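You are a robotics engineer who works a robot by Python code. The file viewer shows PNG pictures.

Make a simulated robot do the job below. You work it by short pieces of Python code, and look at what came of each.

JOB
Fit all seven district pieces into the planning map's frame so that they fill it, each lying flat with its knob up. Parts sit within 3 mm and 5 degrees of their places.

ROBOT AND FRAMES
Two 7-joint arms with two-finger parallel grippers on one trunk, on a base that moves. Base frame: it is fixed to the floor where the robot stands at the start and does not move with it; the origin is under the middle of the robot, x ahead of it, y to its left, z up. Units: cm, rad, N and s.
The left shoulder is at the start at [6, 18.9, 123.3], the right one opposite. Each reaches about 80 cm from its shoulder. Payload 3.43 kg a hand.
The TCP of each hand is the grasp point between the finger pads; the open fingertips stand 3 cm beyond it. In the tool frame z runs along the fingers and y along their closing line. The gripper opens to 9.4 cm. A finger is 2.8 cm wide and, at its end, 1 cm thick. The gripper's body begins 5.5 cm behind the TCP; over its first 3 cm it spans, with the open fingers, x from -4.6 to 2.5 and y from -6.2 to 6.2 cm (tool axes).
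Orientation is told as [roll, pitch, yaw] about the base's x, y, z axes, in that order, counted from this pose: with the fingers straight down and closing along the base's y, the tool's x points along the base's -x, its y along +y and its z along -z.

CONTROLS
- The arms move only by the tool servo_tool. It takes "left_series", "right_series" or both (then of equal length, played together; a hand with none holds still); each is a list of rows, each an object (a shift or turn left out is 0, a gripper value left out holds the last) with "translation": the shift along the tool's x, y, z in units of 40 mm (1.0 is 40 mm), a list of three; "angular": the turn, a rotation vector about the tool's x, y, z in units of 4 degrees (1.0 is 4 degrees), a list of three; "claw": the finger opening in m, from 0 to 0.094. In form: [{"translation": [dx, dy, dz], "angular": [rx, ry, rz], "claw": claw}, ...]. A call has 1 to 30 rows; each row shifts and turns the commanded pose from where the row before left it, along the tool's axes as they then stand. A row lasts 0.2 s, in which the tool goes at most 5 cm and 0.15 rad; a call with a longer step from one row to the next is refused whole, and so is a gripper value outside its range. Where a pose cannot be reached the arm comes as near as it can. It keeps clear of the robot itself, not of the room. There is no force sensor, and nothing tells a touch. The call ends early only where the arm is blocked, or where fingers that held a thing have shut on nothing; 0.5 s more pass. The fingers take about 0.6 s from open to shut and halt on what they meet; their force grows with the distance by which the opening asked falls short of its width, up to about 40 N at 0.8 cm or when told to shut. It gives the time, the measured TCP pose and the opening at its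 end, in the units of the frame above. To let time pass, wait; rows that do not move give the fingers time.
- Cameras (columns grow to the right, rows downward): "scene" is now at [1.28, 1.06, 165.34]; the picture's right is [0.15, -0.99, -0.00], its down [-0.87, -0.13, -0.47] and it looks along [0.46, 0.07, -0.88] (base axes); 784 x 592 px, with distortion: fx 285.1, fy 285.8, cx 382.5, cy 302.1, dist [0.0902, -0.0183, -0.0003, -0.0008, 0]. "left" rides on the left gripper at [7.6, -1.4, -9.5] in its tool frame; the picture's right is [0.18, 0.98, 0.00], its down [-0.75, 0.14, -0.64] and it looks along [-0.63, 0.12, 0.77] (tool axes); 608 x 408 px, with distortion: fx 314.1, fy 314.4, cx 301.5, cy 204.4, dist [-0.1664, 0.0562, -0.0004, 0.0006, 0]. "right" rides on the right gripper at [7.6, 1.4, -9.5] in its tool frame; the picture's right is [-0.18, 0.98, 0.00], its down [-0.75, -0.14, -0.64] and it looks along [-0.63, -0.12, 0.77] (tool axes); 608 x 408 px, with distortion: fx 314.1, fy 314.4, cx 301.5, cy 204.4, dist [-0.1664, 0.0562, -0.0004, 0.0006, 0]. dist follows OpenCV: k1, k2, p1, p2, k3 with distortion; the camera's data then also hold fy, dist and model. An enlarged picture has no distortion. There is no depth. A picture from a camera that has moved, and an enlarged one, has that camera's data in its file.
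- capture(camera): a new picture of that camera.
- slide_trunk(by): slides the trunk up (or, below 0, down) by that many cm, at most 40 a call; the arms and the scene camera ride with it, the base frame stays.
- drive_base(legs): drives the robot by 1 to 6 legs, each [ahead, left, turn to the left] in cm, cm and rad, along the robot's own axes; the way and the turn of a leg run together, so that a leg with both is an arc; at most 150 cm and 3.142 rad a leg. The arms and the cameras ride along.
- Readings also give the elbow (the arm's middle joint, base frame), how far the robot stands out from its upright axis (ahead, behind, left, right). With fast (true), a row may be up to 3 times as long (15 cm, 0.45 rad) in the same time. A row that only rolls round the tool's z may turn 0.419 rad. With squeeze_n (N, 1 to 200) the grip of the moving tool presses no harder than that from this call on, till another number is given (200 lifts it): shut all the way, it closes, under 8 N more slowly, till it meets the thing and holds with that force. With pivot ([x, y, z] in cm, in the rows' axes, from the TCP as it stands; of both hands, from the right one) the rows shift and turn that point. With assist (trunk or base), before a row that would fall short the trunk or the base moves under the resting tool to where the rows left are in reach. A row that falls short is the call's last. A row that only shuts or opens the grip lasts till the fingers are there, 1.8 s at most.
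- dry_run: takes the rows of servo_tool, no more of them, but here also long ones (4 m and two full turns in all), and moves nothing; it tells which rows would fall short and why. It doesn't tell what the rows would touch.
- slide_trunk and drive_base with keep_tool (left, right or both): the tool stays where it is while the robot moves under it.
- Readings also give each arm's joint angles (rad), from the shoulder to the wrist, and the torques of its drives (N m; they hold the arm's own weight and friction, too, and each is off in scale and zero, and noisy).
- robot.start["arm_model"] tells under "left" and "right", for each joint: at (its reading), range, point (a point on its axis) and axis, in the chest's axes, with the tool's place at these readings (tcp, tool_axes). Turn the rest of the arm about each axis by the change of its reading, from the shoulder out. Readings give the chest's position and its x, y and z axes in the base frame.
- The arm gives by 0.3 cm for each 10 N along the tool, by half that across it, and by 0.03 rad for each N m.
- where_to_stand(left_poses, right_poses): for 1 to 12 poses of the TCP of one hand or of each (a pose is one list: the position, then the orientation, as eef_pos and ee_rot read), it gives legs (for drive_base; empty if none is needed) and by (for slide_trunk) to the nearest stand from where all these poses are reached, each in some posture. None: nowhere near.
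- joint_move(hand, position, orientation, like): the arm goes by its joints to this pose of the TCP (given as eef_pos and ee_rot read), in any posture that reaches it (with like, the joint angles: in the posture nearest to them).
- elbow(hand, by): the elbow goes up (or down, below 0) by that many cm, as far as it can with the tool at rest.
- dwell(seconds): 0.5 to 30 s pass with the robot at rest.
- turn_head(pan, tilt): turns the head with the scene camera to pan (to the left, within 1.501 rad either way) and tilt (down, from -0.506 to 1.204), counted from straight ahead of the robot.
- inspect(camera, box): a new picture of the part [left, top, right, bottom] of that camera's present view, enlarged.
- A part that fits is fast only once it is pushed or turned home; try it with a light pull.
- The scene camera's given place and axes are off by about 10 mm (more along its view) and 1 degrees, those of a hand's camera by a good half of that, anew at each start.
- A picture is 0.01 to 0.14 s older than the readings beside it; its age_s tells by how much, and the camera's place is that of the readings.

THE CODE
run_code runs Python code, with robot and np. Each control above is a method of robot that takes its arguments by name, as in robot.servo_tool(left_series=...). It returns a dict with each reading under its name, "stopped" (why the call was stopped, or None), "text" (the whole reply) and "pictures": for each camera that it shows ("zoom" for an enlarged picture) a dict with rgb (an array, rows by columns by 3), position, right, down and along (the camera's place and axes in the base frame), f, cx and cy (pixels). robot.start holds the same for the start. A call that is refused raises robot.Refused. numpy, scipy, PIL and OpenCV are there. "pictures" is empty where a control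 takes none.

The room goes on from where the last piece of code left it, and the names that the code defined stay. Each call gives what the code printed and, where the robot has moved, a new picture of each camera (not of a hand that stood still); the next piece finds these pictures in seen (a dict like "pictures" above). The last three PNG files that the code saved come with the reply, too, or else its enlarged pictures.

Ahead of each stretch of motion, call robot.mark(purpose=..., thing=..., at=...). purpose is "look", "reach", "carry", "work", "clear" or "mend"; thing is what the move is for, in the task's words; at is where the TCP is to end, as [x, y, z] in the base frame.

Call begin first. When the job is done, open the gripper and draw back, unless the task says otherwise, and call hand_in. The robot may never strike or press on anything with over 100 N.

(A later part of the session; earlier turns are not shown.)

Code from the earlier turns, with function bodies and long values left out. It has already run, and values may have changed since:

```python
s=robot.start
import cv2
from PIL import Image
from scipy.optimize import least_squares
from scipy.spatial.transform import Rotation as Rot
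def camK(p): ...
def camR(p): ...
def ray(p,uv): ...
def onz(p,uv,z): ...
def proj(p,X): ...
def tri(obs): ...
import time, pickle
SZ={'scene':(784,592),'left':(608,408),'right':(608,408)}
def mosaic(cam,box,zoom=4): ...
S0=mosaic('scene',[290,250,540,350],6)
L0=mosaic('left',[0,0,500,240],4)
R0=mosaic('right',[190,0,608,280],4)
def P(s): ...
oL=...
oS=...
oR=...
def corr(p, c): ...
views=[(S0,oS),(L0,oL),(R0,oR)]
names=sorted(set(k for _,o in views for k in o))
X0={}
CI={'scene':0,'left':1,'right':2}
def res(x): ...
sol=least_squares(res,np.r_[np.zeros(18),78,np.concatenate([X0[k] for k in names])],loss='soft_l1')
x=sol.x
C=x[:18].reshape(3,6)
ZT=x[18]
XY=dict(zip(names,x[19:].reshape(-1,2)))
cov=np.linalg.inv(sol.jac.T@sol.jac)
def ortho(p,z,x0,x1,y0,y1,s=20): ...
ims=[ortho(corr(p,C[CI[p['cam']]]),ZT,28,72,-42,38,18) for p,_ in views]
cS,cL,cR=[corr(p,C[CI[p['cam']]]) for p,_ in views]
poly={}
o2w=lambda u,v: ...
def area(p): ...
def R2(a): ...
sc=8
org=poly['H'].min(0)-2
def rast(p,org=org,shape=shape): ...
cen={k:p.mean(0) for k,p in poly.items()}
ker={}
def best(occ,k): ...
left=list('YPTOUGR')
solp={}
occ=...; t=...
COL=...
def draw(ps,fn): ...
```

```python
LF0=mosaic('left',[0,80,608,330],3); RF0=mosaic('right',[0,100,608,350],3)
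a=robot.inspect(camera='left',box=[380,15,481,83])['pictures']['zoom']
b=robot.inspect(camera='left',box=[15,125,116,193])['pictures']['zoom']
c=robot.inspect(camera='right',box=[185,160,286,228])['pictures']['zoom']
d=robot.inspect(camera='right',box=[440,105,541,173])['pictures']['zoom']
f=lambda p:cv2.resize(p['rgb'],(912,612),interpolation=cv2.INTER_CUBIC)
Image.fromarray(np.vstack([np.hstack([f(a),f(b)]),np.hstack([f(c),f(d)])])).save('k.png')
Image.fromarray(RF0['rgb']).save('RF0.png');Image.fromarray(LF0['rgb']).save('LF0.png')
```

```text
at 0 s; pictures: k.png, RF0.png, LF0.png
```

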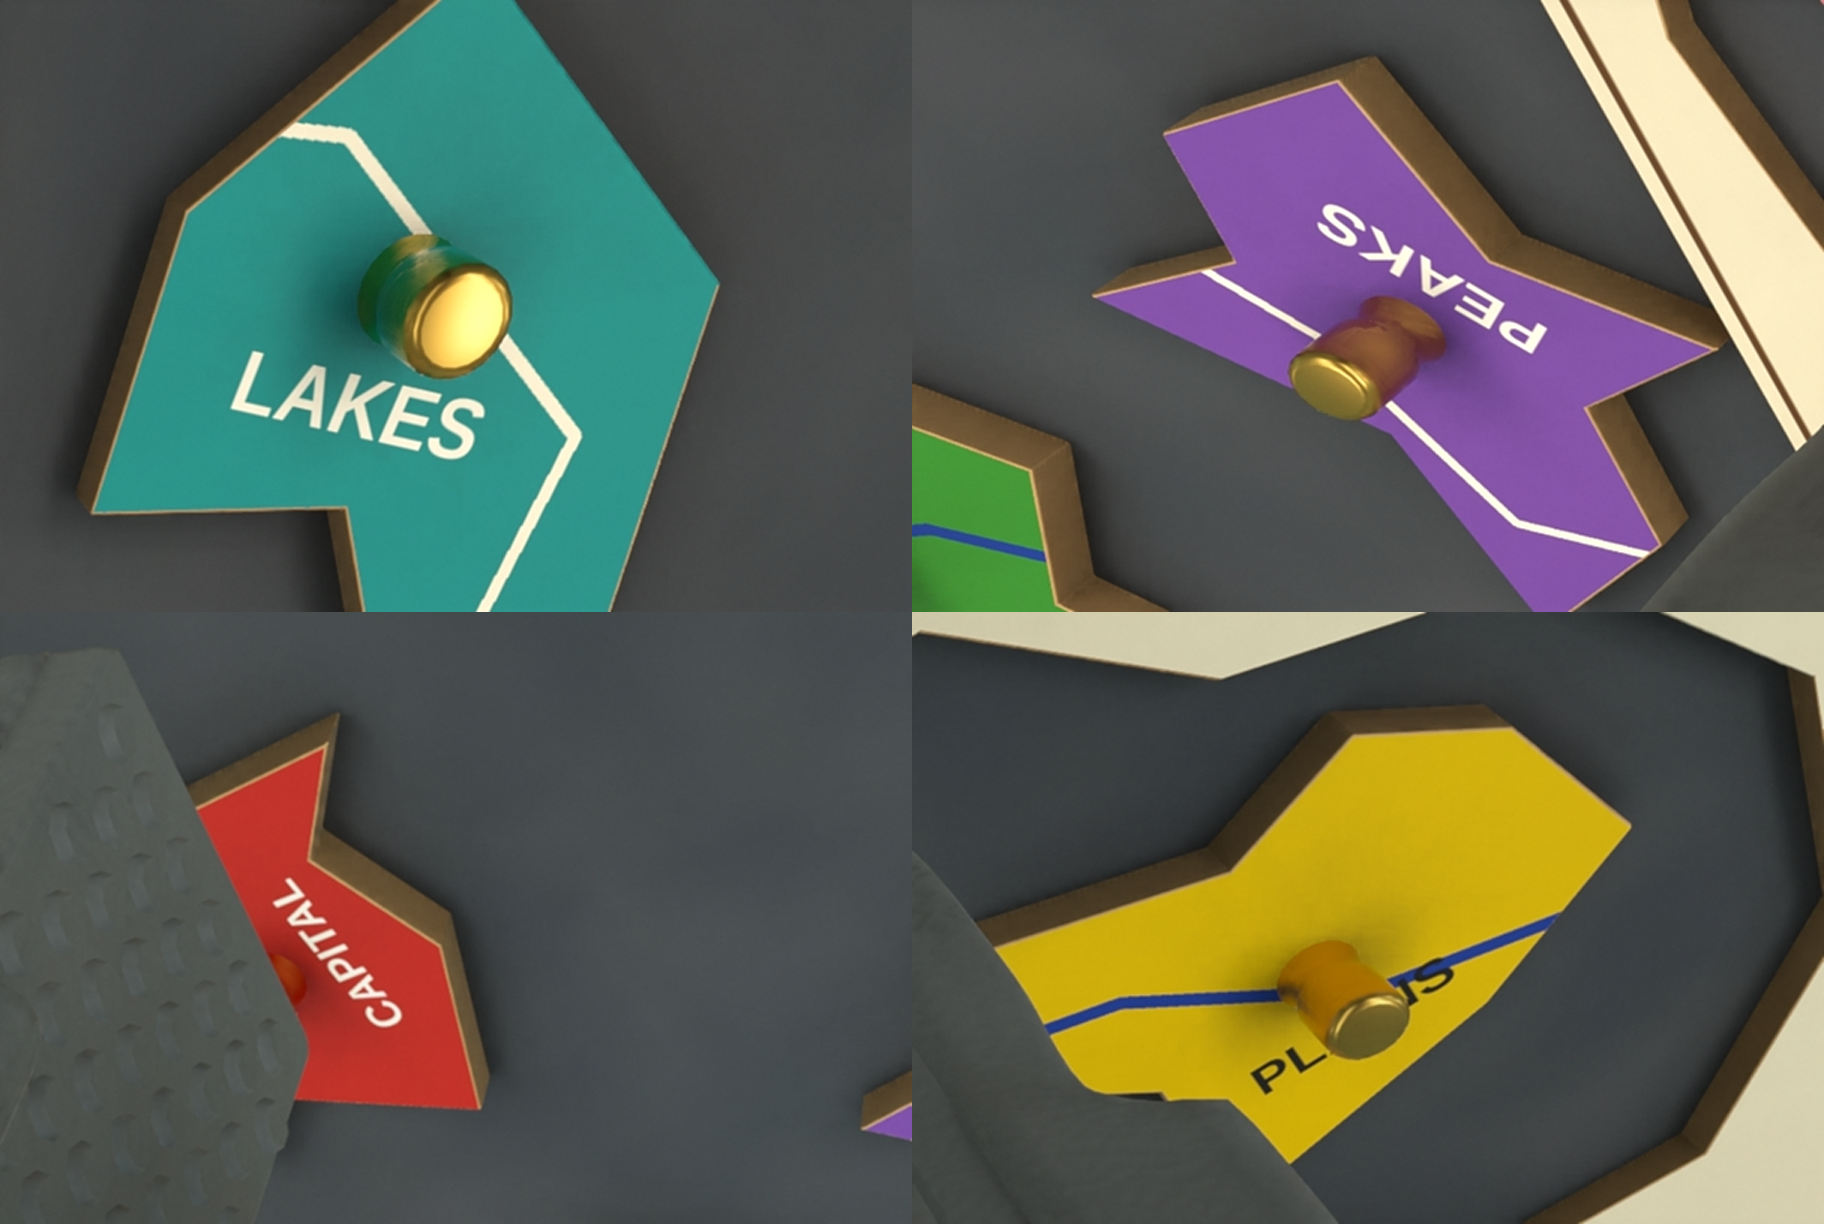

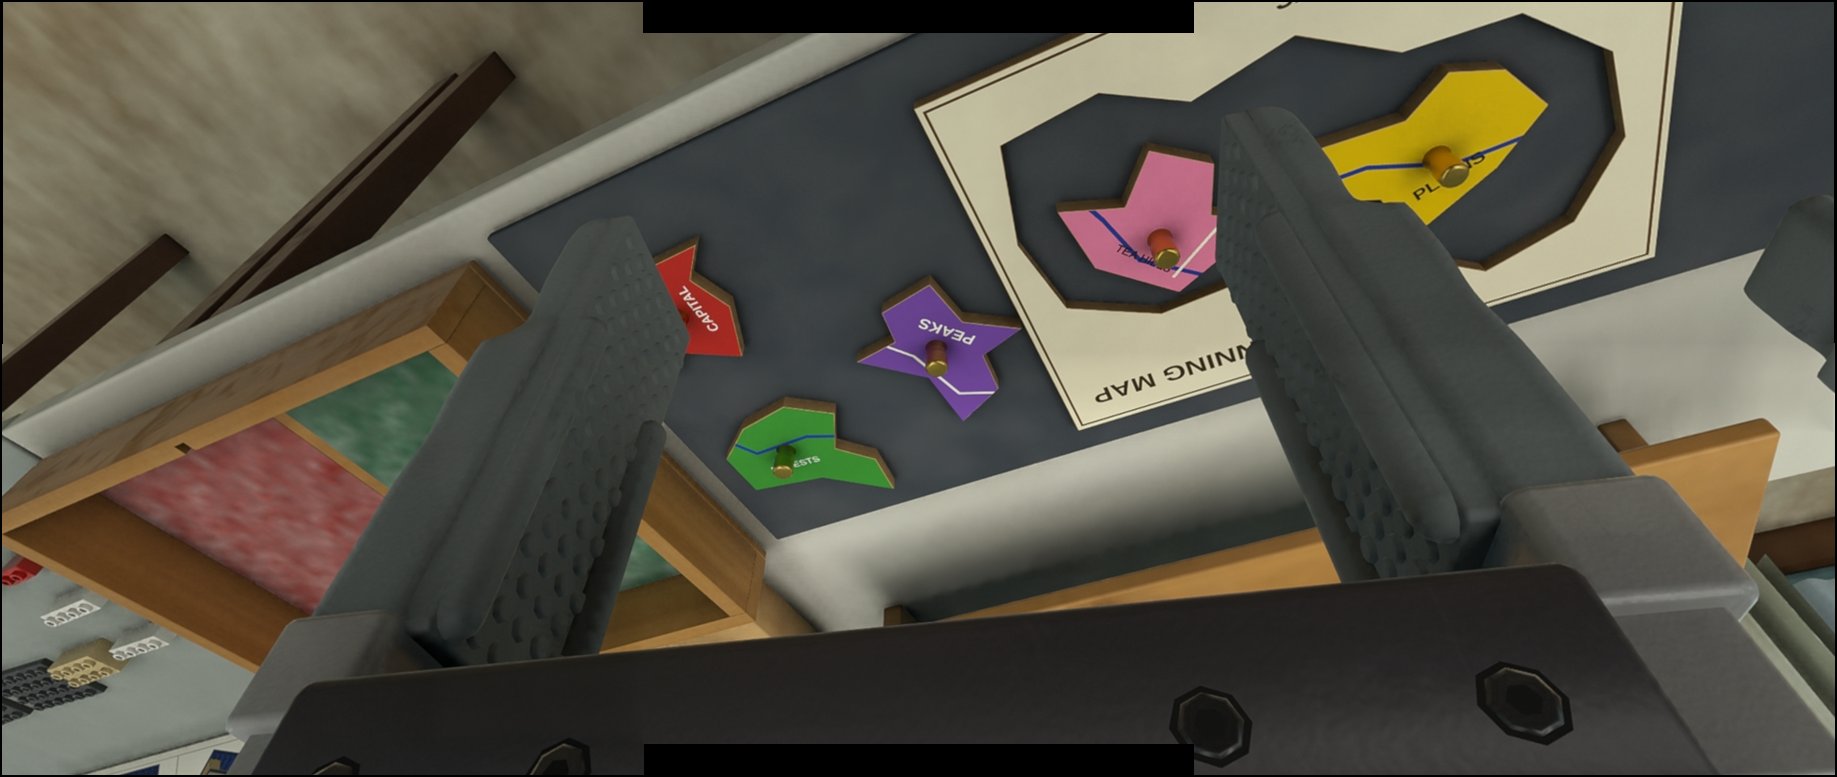

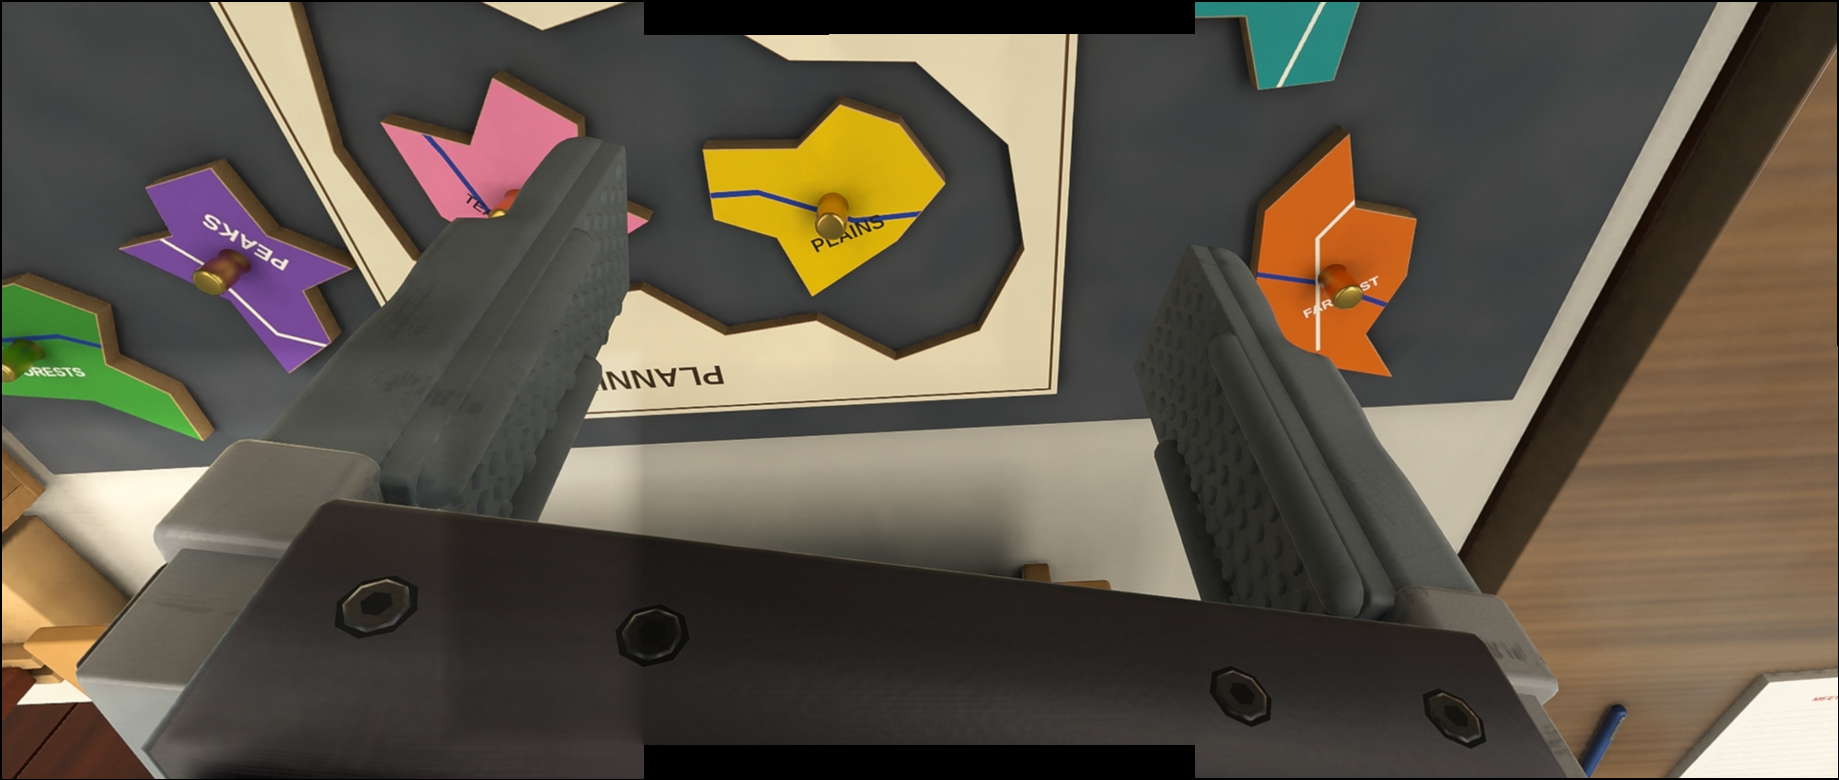

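```python
print(onz(cR,[(222,862),(206,795),(153,760),(160,713)],ZT)[:,:2],poly['R'][:4])
poly['R'][:4]=onz(cR,[(222,862),(206,795),(153,760),(160,713)],ZT)[:,:2]
kn=dict(Y=[(cS,(555,271)),(cL,(1096,602)),(cR,(1174,620))],P=[(cS,(800,262)),(cR,(790,730))],T=[(cS,(257,460)),(cL,(1698,234))],O=[(cS,(147,236)),(cL,(1778,695))],U=[(cL,(275,676)),(cR,(482,877))])
def centroid(p):
    q=np.roll(p,-1,0);c=p[:,0]*q[:,1]-q[:,0]*p[:,1];return ((p+q)*c[:,None]).sum(0)/(3*c.sum())
for k,o in kn.items(): print(k,tri(o),centroid(poly[k]))
print('G',onz(cR,(276,1016),ZT+2.1),centroid(poly['G']),'R',onz(cS,(1310,317),ZT+2.1),centroid(poly['R']))
# thickness: bottom corners
for p,top,bot in((cL,'U1',(296,514)),(cL,'G6',(284,873)),(cR,'Y1',(1100,535)),(cL,'G3',(145,705))):
    zz=np.linspace(ZT-2,ZT,201);e=np.linalg.norm(proj(p,[[*XY[top],z] for z in zz])-bot,axis=1);print('thick',ZT-zz[e.argmin()],e.min())
print('knob dia',np.linalg.norm(np.diff(onz(cL,[(1076,595),(1118,595)],ZT+1.8),axis=0)),np.linalg.norm(np.diff(onz(cS,[(788,264),(812,264)],ZT+1.9),axis=0)))
# fingertips in the tool frame
def toolR(rpy): return Rot.from_euler('xyz',rpy).as_matrix()@np.diag([-1.,1,-1])
for h,m,pts in(('left',LF0,[((626,148),-4.7),((629,283),-4.7),((1193,246),4.7),((1135,360),4.7)]),('right',RF0,[((633,218),-4.7),((689,330),-4.7),((1221,116),4.7),((1216,258),4.7)])):
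    Rt=toolR(s[h+'_ee_rot']);t=np.array(s[h+'_eef_pos'])
    for nm,q in(('nom',m),('cor',corr(m,C[CI[h]]))):
        for uv,y in pts:
            o=Rt.T@(q['position']-t);v=Rt.T@ray(q,uv)[0];print(h,nm,o+v*(y-o[1])/v[1])
```

```text
[[ 56.857 -29.576]
 [ 52.851 -28.98 ]
 [ 50.551 -30.617]
 [ 48.25  -29.429]] [[ 56.778 -29.667]
 [ 52.778 -29.056]
 [ 50.    -30.278]
 [ 48.222 -29.5  ]]
Y (array([50.135, 10.309, 77.8  ]), [array([0.6, 0.2]), array([ 1.1, -0.1]), array([0.2, 0.5])]) [49.811  9.918]
P (array([52.778, -3.702, 77.557]), [array([-0.1,  0.2]), array([-0.1,  0.3])]) [52.014 -3.698]
T (array([36.067, 24.866, 77.844]), [array([0.4, 0.4]), array([0.7, 0.8])]) [37.056 25.725]
O (array([49.348, 34.723, 77.653]), [array([ 0. , -0.1]), array([ 0. , -0.1])]) [49.4   34.606]
U (array([ 58.295, -17.395,  77.817]), [array([ 0.2, -0.6]), array([0. , 0.5])]) [ 58.87  -17.107]
G [[ 65.675 -29.304  77.972]] [ 66.421 -28.542] R [[ 52.821 -32.51   77.972]] [ 52.963 -33.105]
thick 0.9699999999999989 0.30726314290757256
thick 0.9399999999999977 3.4572174637866024
thick 0.8900000000000006 1.871277833592779
thick 0.8799999999999955 0.9295946338827563
knob dia 1.3994804720254703 1.3910904090506522
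left nom [ 1.579 -4.7    2.524]
left nom [-0.806 -4.7    2.404]
left nom [1.286 4.7   3.075]
left nom [-1.433  4.7    3.304]
left cor [ 1.301 -4.7    2.983]
left cor [-1.296 -4.7    2.936]
left cor [1.741 4.7   2.127]
left cor [-0.846  4.7    2.341]
right nom [ 0.571 -4.7    3.188]
right nom [-2.22  -4.7    3.296]
right nom [2.341 4.7   0.129]
right nom [ 0.219  4.7   -0.003]
right cor [ 1.289 -4.7    3.004]
right cor [-1.328 -4.7    3.067]
right cor [2.057 4.7   1.738]
right cor [-0.331  4.7    1.645]
at 0 s; pictures: none, as the robot has not moved
```

```python
poly['F']=np.array([XY[k] for k in('FA','FB','FC','FD')])
poly['R'][4]=o2w(1283,408);poly['R'][9]=o2w(1280,290)
HUE=dict(Y=(50,10,.6),P=(342,14,.25),T=(176,16,.4),O=(22,9,.6),U=(275,20,.3),G=(112,22,.4),R=(3,9,.6))
def isobj(k,rgb):
    hsv=cv2.cvtColor((np.asarray(rgb,np.float32).reshape(-1,1,3)/255),cv2.COLOR_RGB2HSV).reshape(-1,3)
    if k in 'HF': return (np.abs(hsv[:,0]-48)<25)&(hsv[:,1]<.42)&(hsv[:,1]>.06)&(hsv[:,2]>.45)
    h,dh,sm=HUE[k]; ok=(np.abs((hsv[:,0]-h+180)%360-180)<dh)&(hsv[:,1]>sm)&(hsv[:,2]>.25)
    if k=='P': ok&=hsv[:,1]<.62
    return ok
def edges(p,k,X3,srch=0.3,step=0.05,tol=None):
    """X3: predicted 3D vertices of top face. returns list of (edge index, uv[2x2], n)"""
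    img=p['rgb'];H_,W_=img.shape[:2];out=[]
    sg=np.sign(area(X3[:,:2]))*(-1 if k=='H' else 1)
    imf=img.astype(np.float32)
    for i in range(len(X3)):
        a,b=X3[i],X3[(i+1)%len(X3)];L=np.linalg.norm(b-a);d=(b-a)/L;n=sg*np.array([d[1],-d[0],0])
        ts=np.arange(0.15,L-0.15,step if k!='F' else step*3);ss=np.arange(-srch-0.06,srch+0.1,0.004)
        G=a+ts[:,None,None]*d+ss[None,:,None]*n
        dep=(G-p['position'])@camR(p)[2]
        uv=proj(p,G.reshape(-1,3)).reshape(len(ts),len(ss),2).astype(np.float32)
        ok=(dep>2).all(1)&(uv[...,0]>2).all(1)&(uv[...,0]<W_-3).all(1)&(uv[...,1]>2).all(1)&(uv[...,1]<H_-3).all(1)
        if ok.sum()<8: continue
        pr=cv2.remap(imf,uv[...,0],uv[...,1],cv2.INTER_LINEAR)
        ins=isobj(k,pr.reshape(-1,3)).reshape(len(ts),len(ss))
        T=[];Sv=[]
        for j in np.where(ok)[0]:
            if not ins[j,:10].all() or ins[j].all() or (pr[j].max(1)<3).any(): continue
            e=np.argmin(ins[j]);pp=np.linalg.norm(uv[j,-1]-uv[j,0])/len(ss);w=int(max(3.5/pp,10))
            c0=np.median(pr[j,max(0,e-2*w):max(3,e-w)],0);ch=np.argmax(c0)
            lo,hi=max(0,e-w),min(len(ss),e+w);v=pr[j,lo:hi,ch];vm=v.min()
            if c0[ch]-vm<0.22*c0[ch]: continue
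            th=(c0[ch]+max(vm,np.percentile(v,15)))/2;m=np.argmax(v<th)
            if m==0: continue
            T.append(ts[j]);Sv.append(ss[lo+m-1]+0.004*(v[m-1]-th)/(v[m-1]-v[m]))
        T=np.array(T);Sv=np.array(Sv)
        if len(T)<10: continue
        px=np.median(dep[ok])/p['f'];tl=tol or max(0.008,0.6*px)
        rs=np.random.RandomState(0);bi=None;bs=0
        for _ in range(150):
            u,v=rs.choice(len(T),2,replace=False)
            sl=(Sv[u]-Sv[v])/(T[u]-T[v])
            if abs(sl)>0.02+srch*0.35: continue
            I=np.abs(Sv-Sv[u]-sl*(T-T[u]))<tl
            if I.sum()>bs: bs,bi=I.sum(),I
        if bs<12: continue
        co=np.polyfit(T[bi],Sv[bi],1);bi=np.abs(Sv-np.polyval(co,T))<tl
        if bi.sum()<12: continue
        co=np.polyfit(T[bi],Sv[bi],1)
        if abs(co[0])>0.03+srch*0.35: continue
        tt=T[bi].mean()+T[bi].std()*np.array([-1,1])
        out.append((i,proj(p,a+tt[:,None]*d+np.polyval(co,tt)[:,None]*n),int(bi.sum())))
    return out
def edgeres(p,X3,ed):
    if not ed: return np.zeros(0)
    I=np.array([e[0] for e in ed]);uv=np.array([e[1] for e in ed])
    c=(X3-p['position'])@np.array([p['right'],p['down'],p['along']]).T
    l=np.cross(c[I],c[(I+1)%len(c)]);l/=np.linalg.norm(l[:,:2],axis=1)[:,None]
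    return ((uv[...,0]-p['cx'])*l[:,:1]+(uv[...,1]-p['cy'])*l[:,1:2]+p['f']*l[:,2:]).ravel()
# parameter store
PAR={'C'+n:C[i].copy() for n,i in CI.items()};PAR['Z']=np.array([ZT]);PAR['KH']=np.array([1.95]);PAR['FT']=np.array([1.35,0,3.0])
for k in poly: PAR['V'+k]=poly[k].copy()
for k,o in kn.items(): PAR['K'+k]=tri(o)[0][:2]
PAR['KG']=np.array([65.8,-29.35]);PAR['KR']=np.array([52.9,-32.55])
K0={k:PAR['K'+k].copy() for k in 'YPTOUGR'}   # fixed pivots for piece poses
def place(k,pose,pts,Q):
    """pts: Nx3 in start coordinates with z relative to top. pose None | [x,y,yaw] | [x,y,yaw,dz,rx,ry]"""
    z=Q['Z'][0]
    if pose is None: return pts+[0,0,z]
    c=K0.get(k,np.array([50.,4]))
    q=pts-[*c,0];q=np.c_[q[:,:2]@R2(pose[2]).T,q[:,2]]
    if len(pose)>3: q=q@Rot.from_rotvec([pose[4],pose[5],0]).as_matrix().T+[0,0,pose[3]]
    return q+[pose[0],pose[1],z]
def verts(k,pk,Q=None):
    Q=Q or PAR;V=Q['V'+k];return place(k,None if pk is None else (Q[pk] if isinstance(pk,str) else pk),np.c_[V,np.zeros(len(V))],Q)
def knob(k,pk,Q=None,h=None):
    Q=Q or PAR;return place(k,None if pk is None else (Q[pk] if isinstance(pk,str) else pk),np.array([[*Q['K'+k],Q['KH'][0] if h is None else h]]),Q)[0]
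def vcam(v,Q=None,noise=True):
    Q=Q or PAR;q=corr(v['pic'],Q['C'+v['pic']['cam']])
    if noise and v['n'] in Q:
        n=Q[v['n']];Rn=Rot.from_rotvec(n[3:]).as_matrix();c=v['tcp']
        q['position']=c+Rn@(q['position']-c)+n[:3]
        for a in('right','down','along'): q[a]=Rn@q[a]
    return q
STATE={k:None for k in 'HFYPTOUGR'}
VIEWS={}
def addview(name,pic,rd,nkey=None):
    h=pic['cam'];v=dict(pic=pic,state=dict(STATE),ed={},kn={},ft=[],n=nkey or 'N'+name)
    if h!='scene': v.update(tcp=np.array(rd[h+'_eef_pos'],float),Rt=toolR(rd[h+'_ee_rot']),op=rd[h+'_opening'])
    else: v['tcp']=np.array(pic['position'])
    PAR.setdefault(v['n'],np.zeros(6));VIEWS[name]=v;return v
def remeasure(v,srch=0.2,ks=None):
    q=vcam(v)
    for k in ks or v['state']: v['ed'][k]=edges(q,k,verts(k,v['state'][k]),srch)
def viewres(v,Q):
    q=vcam(v,Q);r=[]
    for k,ed in v['ed'].items():
        if not ed: continue
        X=verts(k,v['state'][k],Q);sig=v.get('sig',0.5)
        r.append(edgeres(q,X,ed)/sig)
    for k,uv in v['kn'].items(): r.append((proj(q,knob(k,v['state'][k],Q))[0]-uv)/1.5)
    if v['ft']:
        q0=vcam(v,Q,False);F=Q['FT']
        X=np.array([[sx*F[0],sy*(v['op']/2+F[1]),F[2]] for _,sx,sy in v['ft']])@v['Rt'].T+v['tcp']
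        r.append(((proj(q0,X)-np.array([t[0] for t in v['ft']]))/(q0['f']*0.004)).ravel())
    return np.concatenate(r) if r else np.zeros(0)
NS=np.array([.03,.03,.03,.0015,.0015,.0015])
def prior(k,Q):
    if k=='Cscene': return Q[k]/[.6,.6,1,.012,.012,.012]
    if k[0]=='C': return Q[k]/[.4,.4,.6,.008,.008,.008]
    if k[0]=='N': return Q[k]/NS
    if k=='FT': return (Q[k]-[1.35,0,3.0])/[.1,.06,.06]
    if k[0]=='V': return (Q[k]-poly[k[1]]).ravel()/20
    if k[0]=='K' and k!='KH': return (Q[k]-K0[k[1]])/20
    return np.zeros(0)
def deps(v):
    d={'C'+v['pic']['cam'],v['n'],'Z'}
    for k,e in v['ed'].items():
        if e: d|={'V'+k,v['state'][k]}
    for k in v['kn']: d|={'K'+k,'KH',v['state'][k]}
    if v['ft']: d.add('FT')
    return d-{None}
def BA(keys=None,vs=None,it=5,show=True):
    global COV
    vs=[VIEWS[n] for n in (vs or VIEWS)]
    ds=[deps(v) for v in vs];keys=keys or sorted(set().union(*ds))
    off=np.cumsum([0]+[PAR[k].size for k in keys]);N=off[-1]
    for _ in range(it):
        A=np.eye(N)*1e-6;g=np.zeros(N)
        blocks=[((lambda Q,v=v:viewres(v,Q)),d,True) for v,d in zip(vs,ds)]+[((lambda Q,k=k:prior(k,Q)),{k},False) for k in keys]
        for fn,d,rob in blocks:
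            r=fn(PAR)
            if not len(r): continue
            J=[];ix=[]
            for k,o in zip(keys,off):
                if k not in d: continue
                for j in range(PAR[k].size):
                    old=PAR[k].flat[j];PAR[k].flat[j]=old+1e-6;J.append((fn(PAR)-r)/1e-6);PAR[k].flat[j]=old;ix.append(o+j)
            if not ix: continue
            J=np.array(J).T;w=1/(1+(r/2)**2)**(0.5 if _<2 else 1) if rob else np.ones(len(r))
            A[np.ix_(ix,ix)]+=J.T@(J*w[:,None]);g[ix]+=J.T@(r*w)
        dx=-np.linalg.solve(A,g)
        for k,o in zip(keys,off): PAR[k]=PAR[k]+dx[o:o+PAR[k].size].reshape(PAR[k].shape)
    sd=np.sqrt(np.diag(np.linalg.inv(A)));COV={k:sd[o:o+PAR[k].size] for k,o in zip(keys,off)}
    if show:
        for n,v in VIEWS.items():
            if any(v is u for u in vs):
                r=viewres(v,PAR);print(n,len(r),'med %.2f max %.1f n>3: %d'%(np.median(np.abs(r)),np.abs(r).max(),(np.abs(r)>3).sum()),end=' | ')
        print()
def rep(*ks):
    for k in ks: print(k,PAR[k],'+-',COV.get(k))
v=addview('S0',S0,s);v['kn']=P('Y 555 271;P 800 262;T 257 460;O 147 236;R 1309 317')
v=addview('L0',L0,s);v['kn']=P('Y 1096 602;T 1698 234;O 1778 695;U 275 676')
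v=addview('R0',R0,s);v['kn']=P('Y 1174 620;P 790 730;U 482 877;G 276 1016')
v=addview('LF0',LF0,s,'NL0');v['ft']=[((626,148),1,-1),((629,283),-1,-1),((1193,246),1,1),((1135,360),-1,1)]
v=addview('RF0',RF0,s,'NR0');v['ft']=[((633,218),1,-1),((689,330),-1,-1),((1221,116),1,1),((1216,258),-1,1)]
t=time.time()
for sr in(0.3,0.15):
    for n in('S0','L0','R0'): remeasure(VIEWS[n],sr)
    BA()
print(time.time()-t);rep('Cscene','Cleft','Cright','Z','KH','FT','NL0','NR0','KP','KY')
for n in('S0','L0','R0'): print(n,{k:[e[0] for e in ed] for k,ed in VIEWS[n]['ed'].items()})
print(np.linalg.norm(np.roll(PAR['VF'],1,0)-PAR['VF'],axis=1))
```

```text
S0 122 med 0.22 max 5.1 n>3: 1 | L0 132 med 0.24 max 5.5 n>3: 4 | R0 116 med 0.27 max 11.6 n>3: 7 | LF0 8 med 0.26 max 0.9 n>3: 0 | RF0 8 med 0.39 max 0.9 n>3: 0 | 
S0 128 med 0.20 max 1.5 n>3: 0 | L0 132 med 0.30 max 4.4 n>3: 3 | R0 122 med 0.33 max 5.7 n>3: 7 | LF0 8 med 0.28 max 1.0 n>3: 0 | RF0 8 med 0.43 max 0.8 n>3: 0 | 
8.038414716720581
Cscene [ 0.347 -0.907  0.969 -0.005 -0.018  0.014] +- [0.235 0.201 0.209 0.003 0.003 0.003]
Cleft [ 0.013  0.24   0.015  0.012  0.006 -0.   ] +- [0.042 0.063 0.181 0.002 0.002 0.002]
Cright [-0.393 -0.531  0.654  0.001 -0.013 -0.002] +- [0.046 0.058 0.173 0.002 0.002 0.002]
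Z [75.48] +- [0.231]
KH [1.929] +- [0.078]
FT [1.29  0.036 2.992] +- [0.027 0.054 0.059]
NL0 [-0.001  0.003  0.002  0.     0.001  0.   ] +- [0.029 0.03  0.029 0.001 0.001 0.001]
NR0 [-0.002 -0.002 -0.002 -0.    -0.    -0.   ] +- [0.029 0.03  0.029 0.001 0.001 0.001]
KP [52.752 -3.961] +- [0.174 0.077]
KY [50.287 10.094] +- [0.156 0.071]
S0 {'H': [0, 1, 2, 3, 4, 5, 6, 7, 10, 11, 12, 13, 14], 'F': [0, 1, 2, 3], 'Y': [0, 1, 2, 3, 4, 5, 7, 8], 'P': [0, 1, 2, 3, 4, 5, 6, 7], 'T': [0, 1, 2, 3, 4, 5, 6], 'O': [0, 1, 2, 3, 4, 5, 6, 7, 8], 'U': [2, 3, 4, 5, 6], 'G': [], 'R': [4, 5, 6, 7, 8]}
L0 {'H': [0, 1, 2, 3, 4, 5, 6, 7, 8, 9, 10, 11, 14, 15], 'F': [0, 1, 2], 'Y': [0, 1, 2, 3, 4, 5, 6, 7, 8], 'P': [0, 1, 2, 4, 5, 7], 'T': [0, 1, 2, 3, 4, 5, 6], 'O': [0, 1, 3, 4, 5, 6, 7, 8], 'U': [0, 1, 2, 3, 4, 5, 6, 7, 8, 9], 'G': [2, 3, 4, 6, 7], 'R': []}
R0 {'H': [0, 1, 2, 3, 4, 5, 6, 7, 8, 9, 12, 13, 14, 15], 'F': [0, 1, 2], 'Y': [0, 1, 2, 3, 4, 5, 7], 'P': [0, 1, 2, 3, 5, 6, 7], 'T': [1, 2], 'O': [], 'U': [0, 1, 2, 3, 4, 5, 6, 7, 8, 9], 'G': [0, 1, 2, 3, 4, 5, 6, 7, 8], 'R': [0, 1, 2, 3, 9]}
[25.4   34.011 25.392 34.014]
at 0 s; pictures: none, as the robot has not moved
```

```python
PCS='YPTOUGR'
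TG={k:np.r_[(K0[k]-cen[k])@R2(a).T+t,a] for k,(a,t) in solp.items()}
def layout(T,fr=None): return {'H':verts('H',fr)[:,:2],**{k:verts(k,np.asarray(T[k]))[:,:2] for k in T}}
Lo=layout(TG);ADJ=[]
mid=lambda p:(p+np.roll(p,-1,0))/2
for a in Lo:
    for b in Lo:
        if a<b:
            D=np.linalg.norm(mid(Lo[a])[:,None]-mid(Lo[b])[None],axis=2)
            ADJ+=[(a,i,b,j) for i,j in zip(*np.where(D<0.8))]
print(len(ADJ),sum(len(p) for p in Lo.values())/2)
def gaps(Lo,only=None):
    out=[];lab=[]
    for a,i,b,j in ADJ:
        if a not in Lo or b not in Lo or (only and only not in (a,b)): continue
        A,B=Lo[a],Lo[b];p,q=A[i],A[(i+1)%len(A)];d=(q-p)/np.linalg.norm(q-p);n=np.sign(area(A))*(-1 if a=='H' else 1)*np.array([d[1],-d[0]])
        u,w=B[j],B[(j+1)%len(B)]
        out.append([(u*.9+w*.1-p)@n,(u*.1+w*.9-p)@n]);lab.append(f'{a}{i}-{b}{j}')
    return np.array(out),lab
def solveT():
    def f(x):
        g,lab=gaps(layout(dict(zip(PCS,x[2:].reshape(-1,3)))));return (g-np.array([x[0] if 'H' in l else x[1] for l in lab])[:,None]).ravel()/0.02
    o=least_squares(f,np.r_[.1,.1,np.concatenate([TG[k] for k in PCS])],loss='soft_l1')
    TG.update(zip(PCS,o.x[2:].reshape(-1,3)));print('gap frame, pieces',o.x[:2],'rms',np.std(o.fun)*.02)
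solveT()
for k in PCS: print(k,K0[k],TG[k][:2],np.degrees(TG[k][2]).round(1))
g,lab=gaps(layout(TG));print('; '.join(f'{l} {a*10:.1f} {b*10:.1f}' for l,(a,b) in zip(lab,g)))
ZG=PAR['Z'][0]+3.3
def yw(k):
    a=(TG[k][2]+np.pi)%(2*np.pi)-np.pi;return a
for h,ks in(('right','PRGU'),('left','YTO')):
    for k in ks:
        r=robot.where_to_stand(**{h+'_poses':[[*K0[k],ZG,0,0,-yw(k)/2],[*TG[k][:2],ZG,0,0,yw(k)/2]]});print(h,k,r['text'])
```

```text
38 39.0
gap frame, pieces [0.062 0.099] rms 0.020857206033325415
Y [50.135 10.309] [47.157 -0.003] 160.4
P [52.778 -3.702] [47.465 -8.267] 230.0
T [36.067 24.866] [55.08  -5.686] 195.1
O [49.348 34.723] [51.075 15.149] 149.2
U [ 58.295 -17.395] [54.028  8.805] 48.8
G [ 65.8  -29.35] [47.562  9.161] 184.4
R [ 52.9  -32.55] [53.425  1.206] 89.9
H5-O3 0.8 0.6; H6-O2 0.4 0.7; H7-O1 0.8 0.7; H8-O0 0.7 0.5; H9-U6 0.9 0.7; H10-U7 1.0 0.7; H0-P6 0.7 0.6; H1-P7 0.6 0.6; H15-P5 0.6 0.6; H13-T6 0.7 0.6; H14-T5 0.8 0.6; H11-R6 0.3 0.1; H12-R5 0.1 0.3; H2-Y5 0.4 0.6; O6-U3 1.1 1.0; O7-U4 1.2 1.1; O8-U5 1.0 0.9; G6-H3 0.4 0.6; G7-H4 0.7 0.9; G0-O5 1.1 1.1; G8-O4 0.9 0.9; G1-U2 1.3 1.1; G3-Y8 2.2 1.0; G4-Y7 0.8 0.9; G5-Y6 1.0 0.9; P2-T2 1.0 1.1; P3-T3 1.0 1.0; P4-T4 0.8 1.0; P0-Y4 0.9 1.0; P1-Y3 1.0 1.0; R7-U8 0.9 1.0; R8-U9 1.0 0.9; R9-U0 1.0 1.1; R3-T1 1.1 1.2; R4-T0 0.9 1.0; R0-Y0 0.8 0.9; R1-Y1 0.9 0.9; R2-Y2 1.0 0.9
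right P legs: [[7.5, 7.5, 0.0]]
by: 0.0
right R legs: [[7.5, 0.0, 0.0]]
by: -10.0
right G legs: [[22.5, 0.0, 0.0]]
by: 0.0
right U legs: [[7.5, 7.5, 0.0]]
by: -10.0
left Y legs: []
by: -10.0
left T legs: [[7.5, -7.5, 0.0]]
by: -10.0
left O legs: [[7.5, 0.0, 0.0]]
by: 0.0
at 0 s; pictures: scene
```

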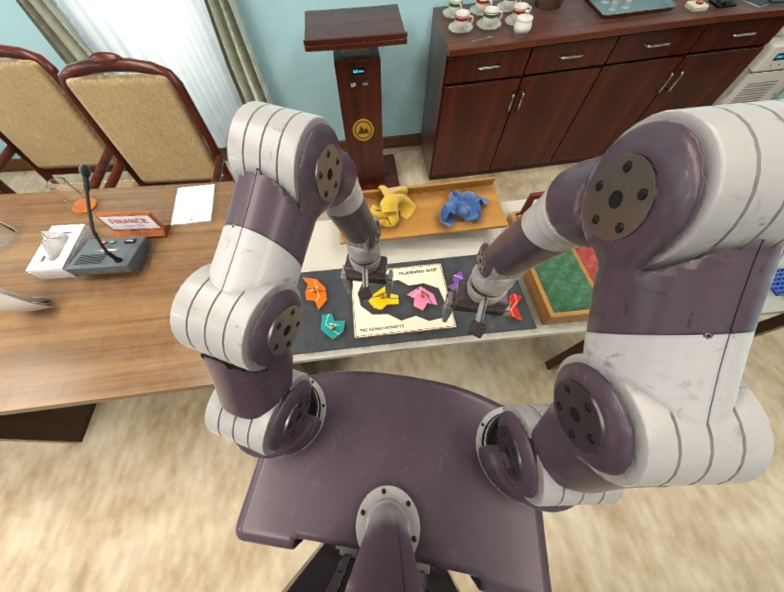

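```python
ps={'left_poses':[],'right_poses':[]}
for h,ks in(('right','PRGU'),('left','YTO')):
    for k in ks: ps[h+'_poses']+=[[*K0[k],ZG,0,0,-yw(k)/2],[*TG[k][:2],ZG,0,0,yw(k)/2],[*K0[k],ZG+8,0,0,-yw(k)/2]]
print(robot.where_to_stand(**ps)['text'])
AM=s['arm_model']
def fk(h,q):
    m=AM[h];R=np.array(m['tool_axes']).T;p=np.array(m['tcp'])
    for i in range(6,-1,-1):
        Ri=Rot.from_rotvec(np.array(m['axis'][i])*(q[i]-m['at'][i])).as_matrix();c=np.array(m['point'][i]);p=c+Ri@(p-c);R=Ri@R
    return p,R
def ik(h,pos,yaw,chest):
    m=AM[h];lo,hi=np.array(m['range']).T;q0=np.array(m['at']);q0[6]+=yaw*(1 if h=='left' else -1);q0=np.clip(q0,lo+.01,hi-.01)
    def f(q):
        p,R=fk(h,q);return np.r_[p+chest-pos,30*Rot.from_matrix(R@toolR([0,0,yaw]).T).as_rotvec(),.02*(q-q0)]
    o=least_squares(f,q0,bounds=(lo,hi));return o.x,np.linalg.norm(o.fun[:6])
for ch in([8,0,110],[10,0,110]):
  for h in('left','right'):
    for p in ps[h+'_poses']:
        if p[2]==ZG: print(ch,h,np.round(p[:2]),*ik(h,np.array(p[:3]),p[5],np.array(ch)))
print('table edge',onz(corr(s['pictures']['scene'],PAR['Cscene']),[(300,359),(440,345),(580,329)],74.3))
r=robot.inspect(camera='scene',box=[150,300,640,592])
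```

```text
legs: [[22.5, 0.0, 0.0], [0.0, 0.0, 0.262]]
by: 10.0
[8, 0, 110] left [50. 10.] [-0.232  0.73   0.473  1.665  0.001  0.274 -1.168] 7.1114384313449825e-06
[8, 0, 110] left [47. -0.] [-0.516  0.754  0.453  1.632  0.002  0.303  1.914] 2.0296655487838948e-05
[8, 0, 110] left [36. 25.] [ 0.263  0.465  0.75   2.062  0.003 -0.134  1.173] 4.4282579081669844e-05
[8, 0, 110] left [55. -6.] [-0.538  1.029  0.248  1.262  0.001  0.605 -0.902] 3.461368006616704e-05
[8, 0, 110] left [49. 35.] [ 0.42   0.768  0.442  1.613 -0.002  0.32  -1.72 ] 3.870673460253195e-05
[8, 0, 110] left [51. 15.] [-0.1    0.733  0.471  1.661  0.     0.278  1.402] 1.0445759652570678e-05
[8, 0, 110] right [53. -4.] [-0.372  0.865  0.336  1.544  0.001  0.397 -0.764] 2.6230345327164062e-05
[8, 0, 110] right [47. -8.] [-0.306  0.708  0.468  1.759  0.002  0.207  1.438] 1.5817832967525997e-05
[8, 0, 110] right [ 53. -33.] [ 0.337  0.855  0.344  1.559 -0.001  0.385  0.448] 3.7000423265052176e-05
[8, 0, 110] right [53.  1.] [-0.47   0.937  0.281  1.447  0.001  0.477 -0.316] 3.3779734529018294e-05
[8, 0, 110] right [ 66. -29.] [ 0.199  1.246  0.072  1.031 -0.     0.794 -1.731] 8.140340708747321e-05
[8, 0, 110] right [48.  9.] [-0.694  0.922  0.293  1.467  0.002  0.461  2.224] 3.733562508089547e-05
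[8, 0, 110] right [ 58. -17.] [-0.033  0.94   0.279  1.443  0.     0.481  0.459] 3.297956075804875e-05
[8, 0, 110] right [54.  9.] [-0.603  1.077  0.182  1.257  0.001  0.626  0.177] 5.0902327369702013e-05
[10, 0, 110] left [50. 10.] [-0.245  0.687  0.51   1.727  0.001  0.219 -1.155] 6.08258801932445e-06
[10, 0, 110] left [47. -0.] [-0.543  0.714  0.486  1.689  0.002  0.254  1.94 ] 2.394598208518542e-05
[10, 0, 110] left [36. 25.] [ 0.288  0.436  0.794  2.103  0.002 -0.19   1.149] 3.605320254452806e-05
[10, 0, 110] left [55. -6.] [-0.56   0.972  0.288  1.336  0.001  0.547 -0.88 ] 2.9682163968471584e-05
[10, 0, 110] left [49. 35.] [ 0.442  0.725  0.477  1.673 -0.002  0.268 -1.742] 4.50579602262976e-05
[10, 0, 110] left [51. 15.] [-0.106  0.689  0.508  1.725  0.     0.221  1.408] 1.0324076522328499e-05
[10, 0, 110] right [53. -4.] [-0.39   0.817  0.374  1.609  0.002  0.342 -0.746] 2.327540626726457e-05
[10, 0, 110] right [47. -8.] [-0.324  0.668  0.507  1.815  0.003  0.154  1.455] 1.6765778149420086e-05
[10, 0, 110] right [ 53. -33.] [ 0.353  0.807  0.383  1.624 -0.001  0.329  0.432] 3.830799082312342e-05
[10, 0, 110] right [53.  1.] [-0.491  0.887  0.319  1.514  0.002  0.422 -0.295] 3.0145566192166583e-05
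[10, 0, 110] right [ 66. -29.] [ 0.207  1.161  0.126  1.145 -0.     0.71  -1.739] 6.397192716121964e-05
[10, 0, 110] right [48.  9.] [-0.724  0.88   0.324  1.524  0.002  0.414  2.254] 3.635303417592032e-05
[10, 0, 110] right [ 58. -17.] [-0.035  0.884  0.322  1.519  0.     0.418  0.46 ] 2.793082586725816e-05
[10, 0, 110] right [54.  9.] [-0.627  1.022  0.22   1.332  0.001  0.569  0.2  ] 4.451148156129292e-05
table edge [[ 24.979  33.303  74.3  ]
 [ 35.905 -11.24   74.3  ]
 [ 47.986 -55.251  74.3  ]]
at 0 s; pictures: scene, 068_zoom.png
```

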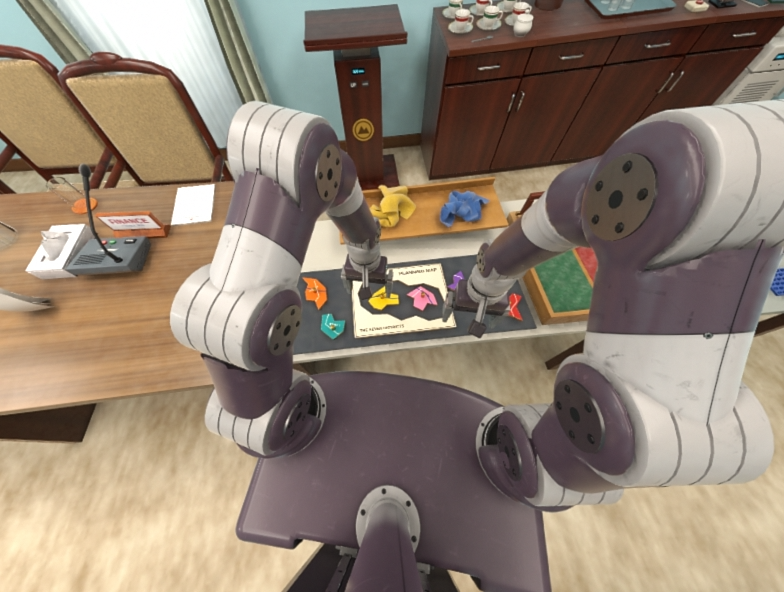

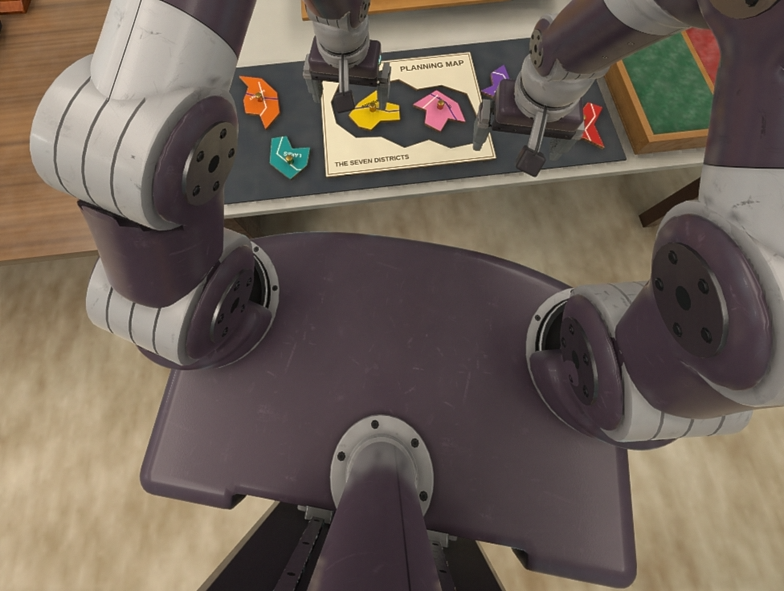

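```python
robot.mark(purpose='reach',thing='pink district piece (Tea Hills)',at=[52.8,-4.0,78.8])
r=robot.drive_base(legs=[[9,0,0]]);print(r['text'])
if not r['stopped']:
    r=robot.slide_trunk(by=-12);print(r['text'])
RD=r
```

```text
t: 1.7
left_eef_pos: [48.72, 11.49, 100.87]
left_ee_rot: [0.002, 0.002, 0.001]
left_opening: 9.41
left_joint angles: [-0.215, 0.431, 0.443, 1.885, 0.0, 0.382, 0.215]
left_joint torques: [0.41, -10.08, -9.05, -2.65, -0.05, 0.02, 0.04]
left_elbow: [35.57, 14.23, 145.36]
right_eef_pos: [41.4, -13.39, 105.85]
right_ee_rot: [0.001, 0.003, -0.001]
right_opening: 9.42
right_joint angles: [-0.208, 0.147, 0.428, 2.201, 0.0, 0.365, 0.208]
right_joint torques: [-0.25, -8.91, -7.29, -2.56, -0.16, -0.01, 0.04]
right_elbow: [28.58, -16.06, 150.48]
trunk travel left (down, up): [-80.5, 18.5]
robot x, y, heading: [9.1, 0.09, 0.001]
stands out: [44.5, 23.0, 26.7, 26.7]
chest position: [9.23, 0.07, 123.31]
chest axes: [[1.0, 0.0, -0.0016], [0.0, 1.0, 0.0001], [0.0016, -0.0001, 1.0]]
head pan, tilt: [0.152, 1.082]
t: 3.8
left_eef_pos: [48.75, 11.56, 88.93]
left_ee_rot: [0.002, 0.002, 0.001]
left_opening: 9.41
left_joint angles: [-0.215, 0.429, 0.447, 1.88, 0.0, 0.386, 0.215]
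left_joint torques: [1.29, -9.76, -9.02, -3.25, -0.12, -0.06, -0.06]
left_elbow: [35.66, 14.58, 133.27]
right_eef_pos: [41.47, -13.37, 93.92]
right_ee_rot: [0.001, 0.003, -0.001]
right_opening: 9.42
right_joint angles: [-0.206, 0.148, 0.428, 2.197, 0.0, 0.37, 0.206]
right_joint torques: [0.21, -8.16, -7.17, -2.95, -0.02, 0.03, -0.01]
right_elbow: [28.72, -16.06, 138.52]
trunk travel left (down, up): [-68.5, 30.5]
robot x, y, heading: [9.08, 0.09, 0.001]
stands out: [44.5, 23.0, 26.7, 26.6]
chest position: [9.24, -0.07, 111.3]
chest axes: [[1.0, 0.0, -0.0011], [0.0, 1.0, 0.0001], [0.0011, -0.0001, 1.0]]
head pan, tilt: [0.152, 1.082]
at 4 s; pictures: scene, right, left
```

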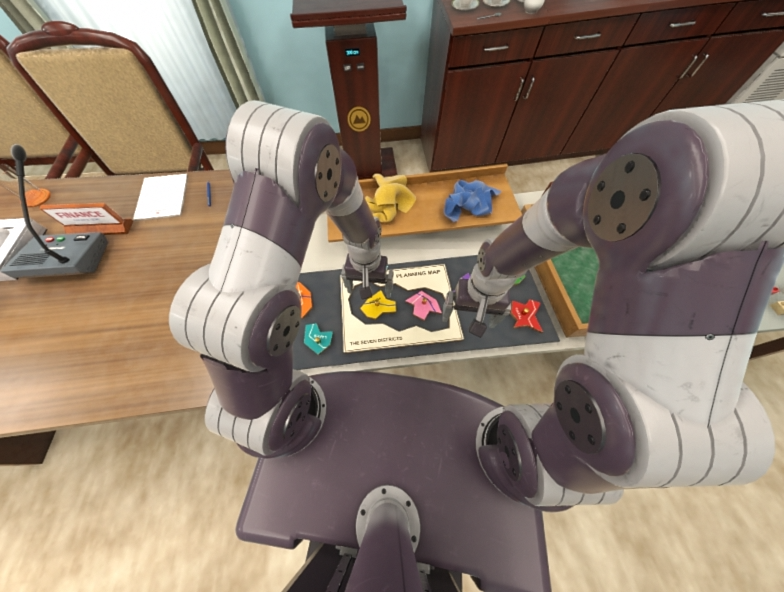

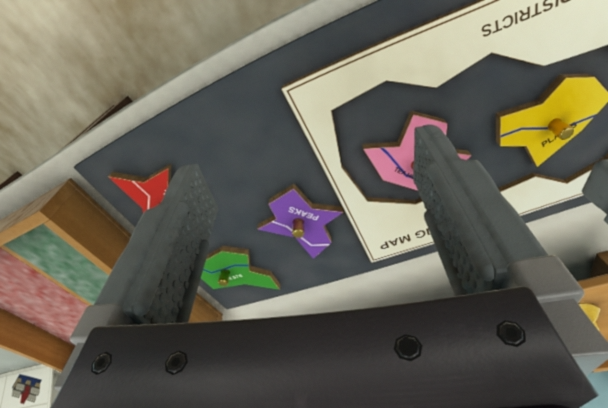

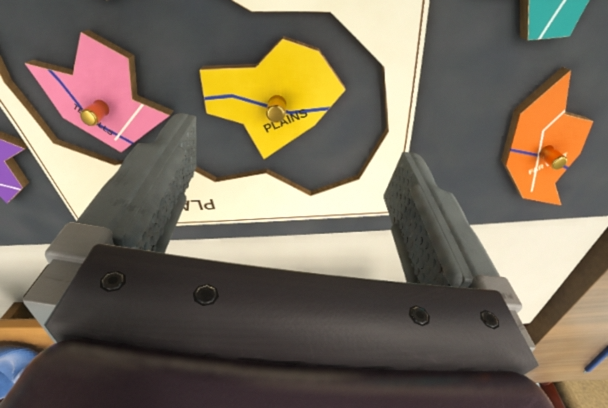

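```python
NS=np.array([.06,.06,.06,.002,.002,.002])
S1=mosaic('scene',[285,255,550,360],6);L1=mosaic('left',[0,0,608,240],3);R1=mosaic('right',[100,0,608,295],3)
def overlay(v,fn,extra=None,crop=None):
    q=vcam(v);im=v['pic']['rgb'].copy()
    for k,pk in v['state'].items():
        X=verts(k,pk)
        for a,b in zip(X,np.roll(X,-1,0)):
            G=a+np.linspace(0,1,25)[:,None]*(b-a);G=G[(G-q['position'])@q['along']>2]
            for u in proj(q,G): cv2.circle(im,tuple(np.round(u).astype(int).clip(-9999,9999).tolist()),1,(0,255,255),-1)
        if k in PCS: cv2.drawMarker(im,tuple(np.round(proj(q,knob(k,pk))[0]).astype(int).clip(-9999,9999).tolist()),(0,0,255),0,12,1)
        for e in v['ed'].get(k,[]):
            bad=np.abs(edgeres(q,X,[e])).max()>2
            for u in e[1]: cv2.circle(im,tuple(np.round(u).astype(int).tolist()),5,(255,0,0) if bad else (0,255,0),1)
    for X in extra or []: cv2.polylines(im,[np.round(proj(q,X)*16).astype(np.int32)],True,(255,255,255),1,cv2.LINE_AA,4)
    if crop: im=im[crop[1]:crop[3],crop[0]:crop[2]]
    I=Image.fromarray(im)
    if I.width>1600: I=I.resize((1600,int(I.height*1600/I.width)),Image.LANCZOS)
    I.save(fn)
for n,m in(('S1',S1),('L1',L1),('R1',R1)):
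    v=addview(n,m,RD);remeasure(v,0.4)
BA()
for n in('S0','L0','R0','S1','L1','R1'): remeasure(VIEWS[n],0.12)
BA();rep('Cscene','Cleft','Cright','Z','KH','FT','NL0','NR0','NL1','NR1','KP','KY')
print(np.linalg.norm(np.roll(PAR['VF'],1,0)-PAR['VF'],axis=1));solveT()
for n in('S1','L1','R1'): overlay(VIEWS[n],n+'.png');print(VIEWS[n]['pic']['rgb'].shape)
```

```text
S0 128 med 0.30 max 2.6 n>3: 0 | L0 132 med 0.37 max 7.5 n>3: 9 | R0 122 med 0.40 max 4.2 n>3: 6 | LF0 8 med 0.28 max 0.8 n>3: 0 | RF0 8 med 0.51 max 1.0 n>3: 0 | S1 122 med 0.21 max 15.9 n>3: 2 | L1 90 med 0.32 max 10.0 n>3: 8 | R1 102 med 0.35 max 20.4 n>3: 4 | 
S0 128 med 0.29 max 1.4 n>3: 0 | L0 134 med 0.35 max 8.2 n>3: 7 | R0 122 med 0.33 max 4.9 n>3: 3 | LF0 8 med 0.29 max 0.9 n>3: 0 | RF0 8 med 0.49 max 1.0 n>3: 0 | S1 124 med 0.21 max 1.6 n>3: 0 | L1 98 med 0.37 max 10.5 n>3: 11 | R1 104 med 0.38 max 2.9 n>3: 0 | 
Cscene [ 0.537 -0.774  0.775 -0.004 -0.019  0.015] +- [0.157 0.129 0.196 0.002 0.002 0.002]
Cleft [ 0.004  0.206  0.05   0.01   0.006 -0.   ] +- [0.039 0.058 0.171 0.002 0.002 0.002]
Cright [-0.396 -0.551  0.599 -0.002 -0.013 -0.   ] +- [0.041 0.055 0.168 0.002 0.002 0.002]
Z [75.331] +- [0.185]
KH [1.945] +- [0.078]
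FT [1.291 0.041 2.991] +- [0.027 0.052 0.059]
NL0 [ 0.054  0.029  0.041  0.     0.    -0.001] +- [0.041 0.04  0.043 0.001 0.001 0.001]
NR0 [ 0.039 -0.083 -0.019 -0.001  0.001 -0.   ] +- [0.044 0.044 0.044 0.001 0.001 0.001]
NL1 [-0.057 -0.035 -0.057 -0.     0.001  0.001] +- [0.044 0.042 0.042 0.001 0.001 0.001]
NR1 [-0.044  0.094  0.034  0.001 -0.002 -0.   ] +- [0.041 0.041 0.043 0.001 0.001 0.001]
KP [52.943 -4.015] +- [0.142 0.068]
KY [50.482 10.111] +- [0.126 0.063]
[25.547 34.173 25.542 34.101]
gap frame, pieces [0.073 0.098] rms 0.011524840396147576
(629, 1583, 3)
(724, 1808, 3)
(902, 1543, 3)
at 4 s; pictures: S1.png, L1.png, R1.png
```

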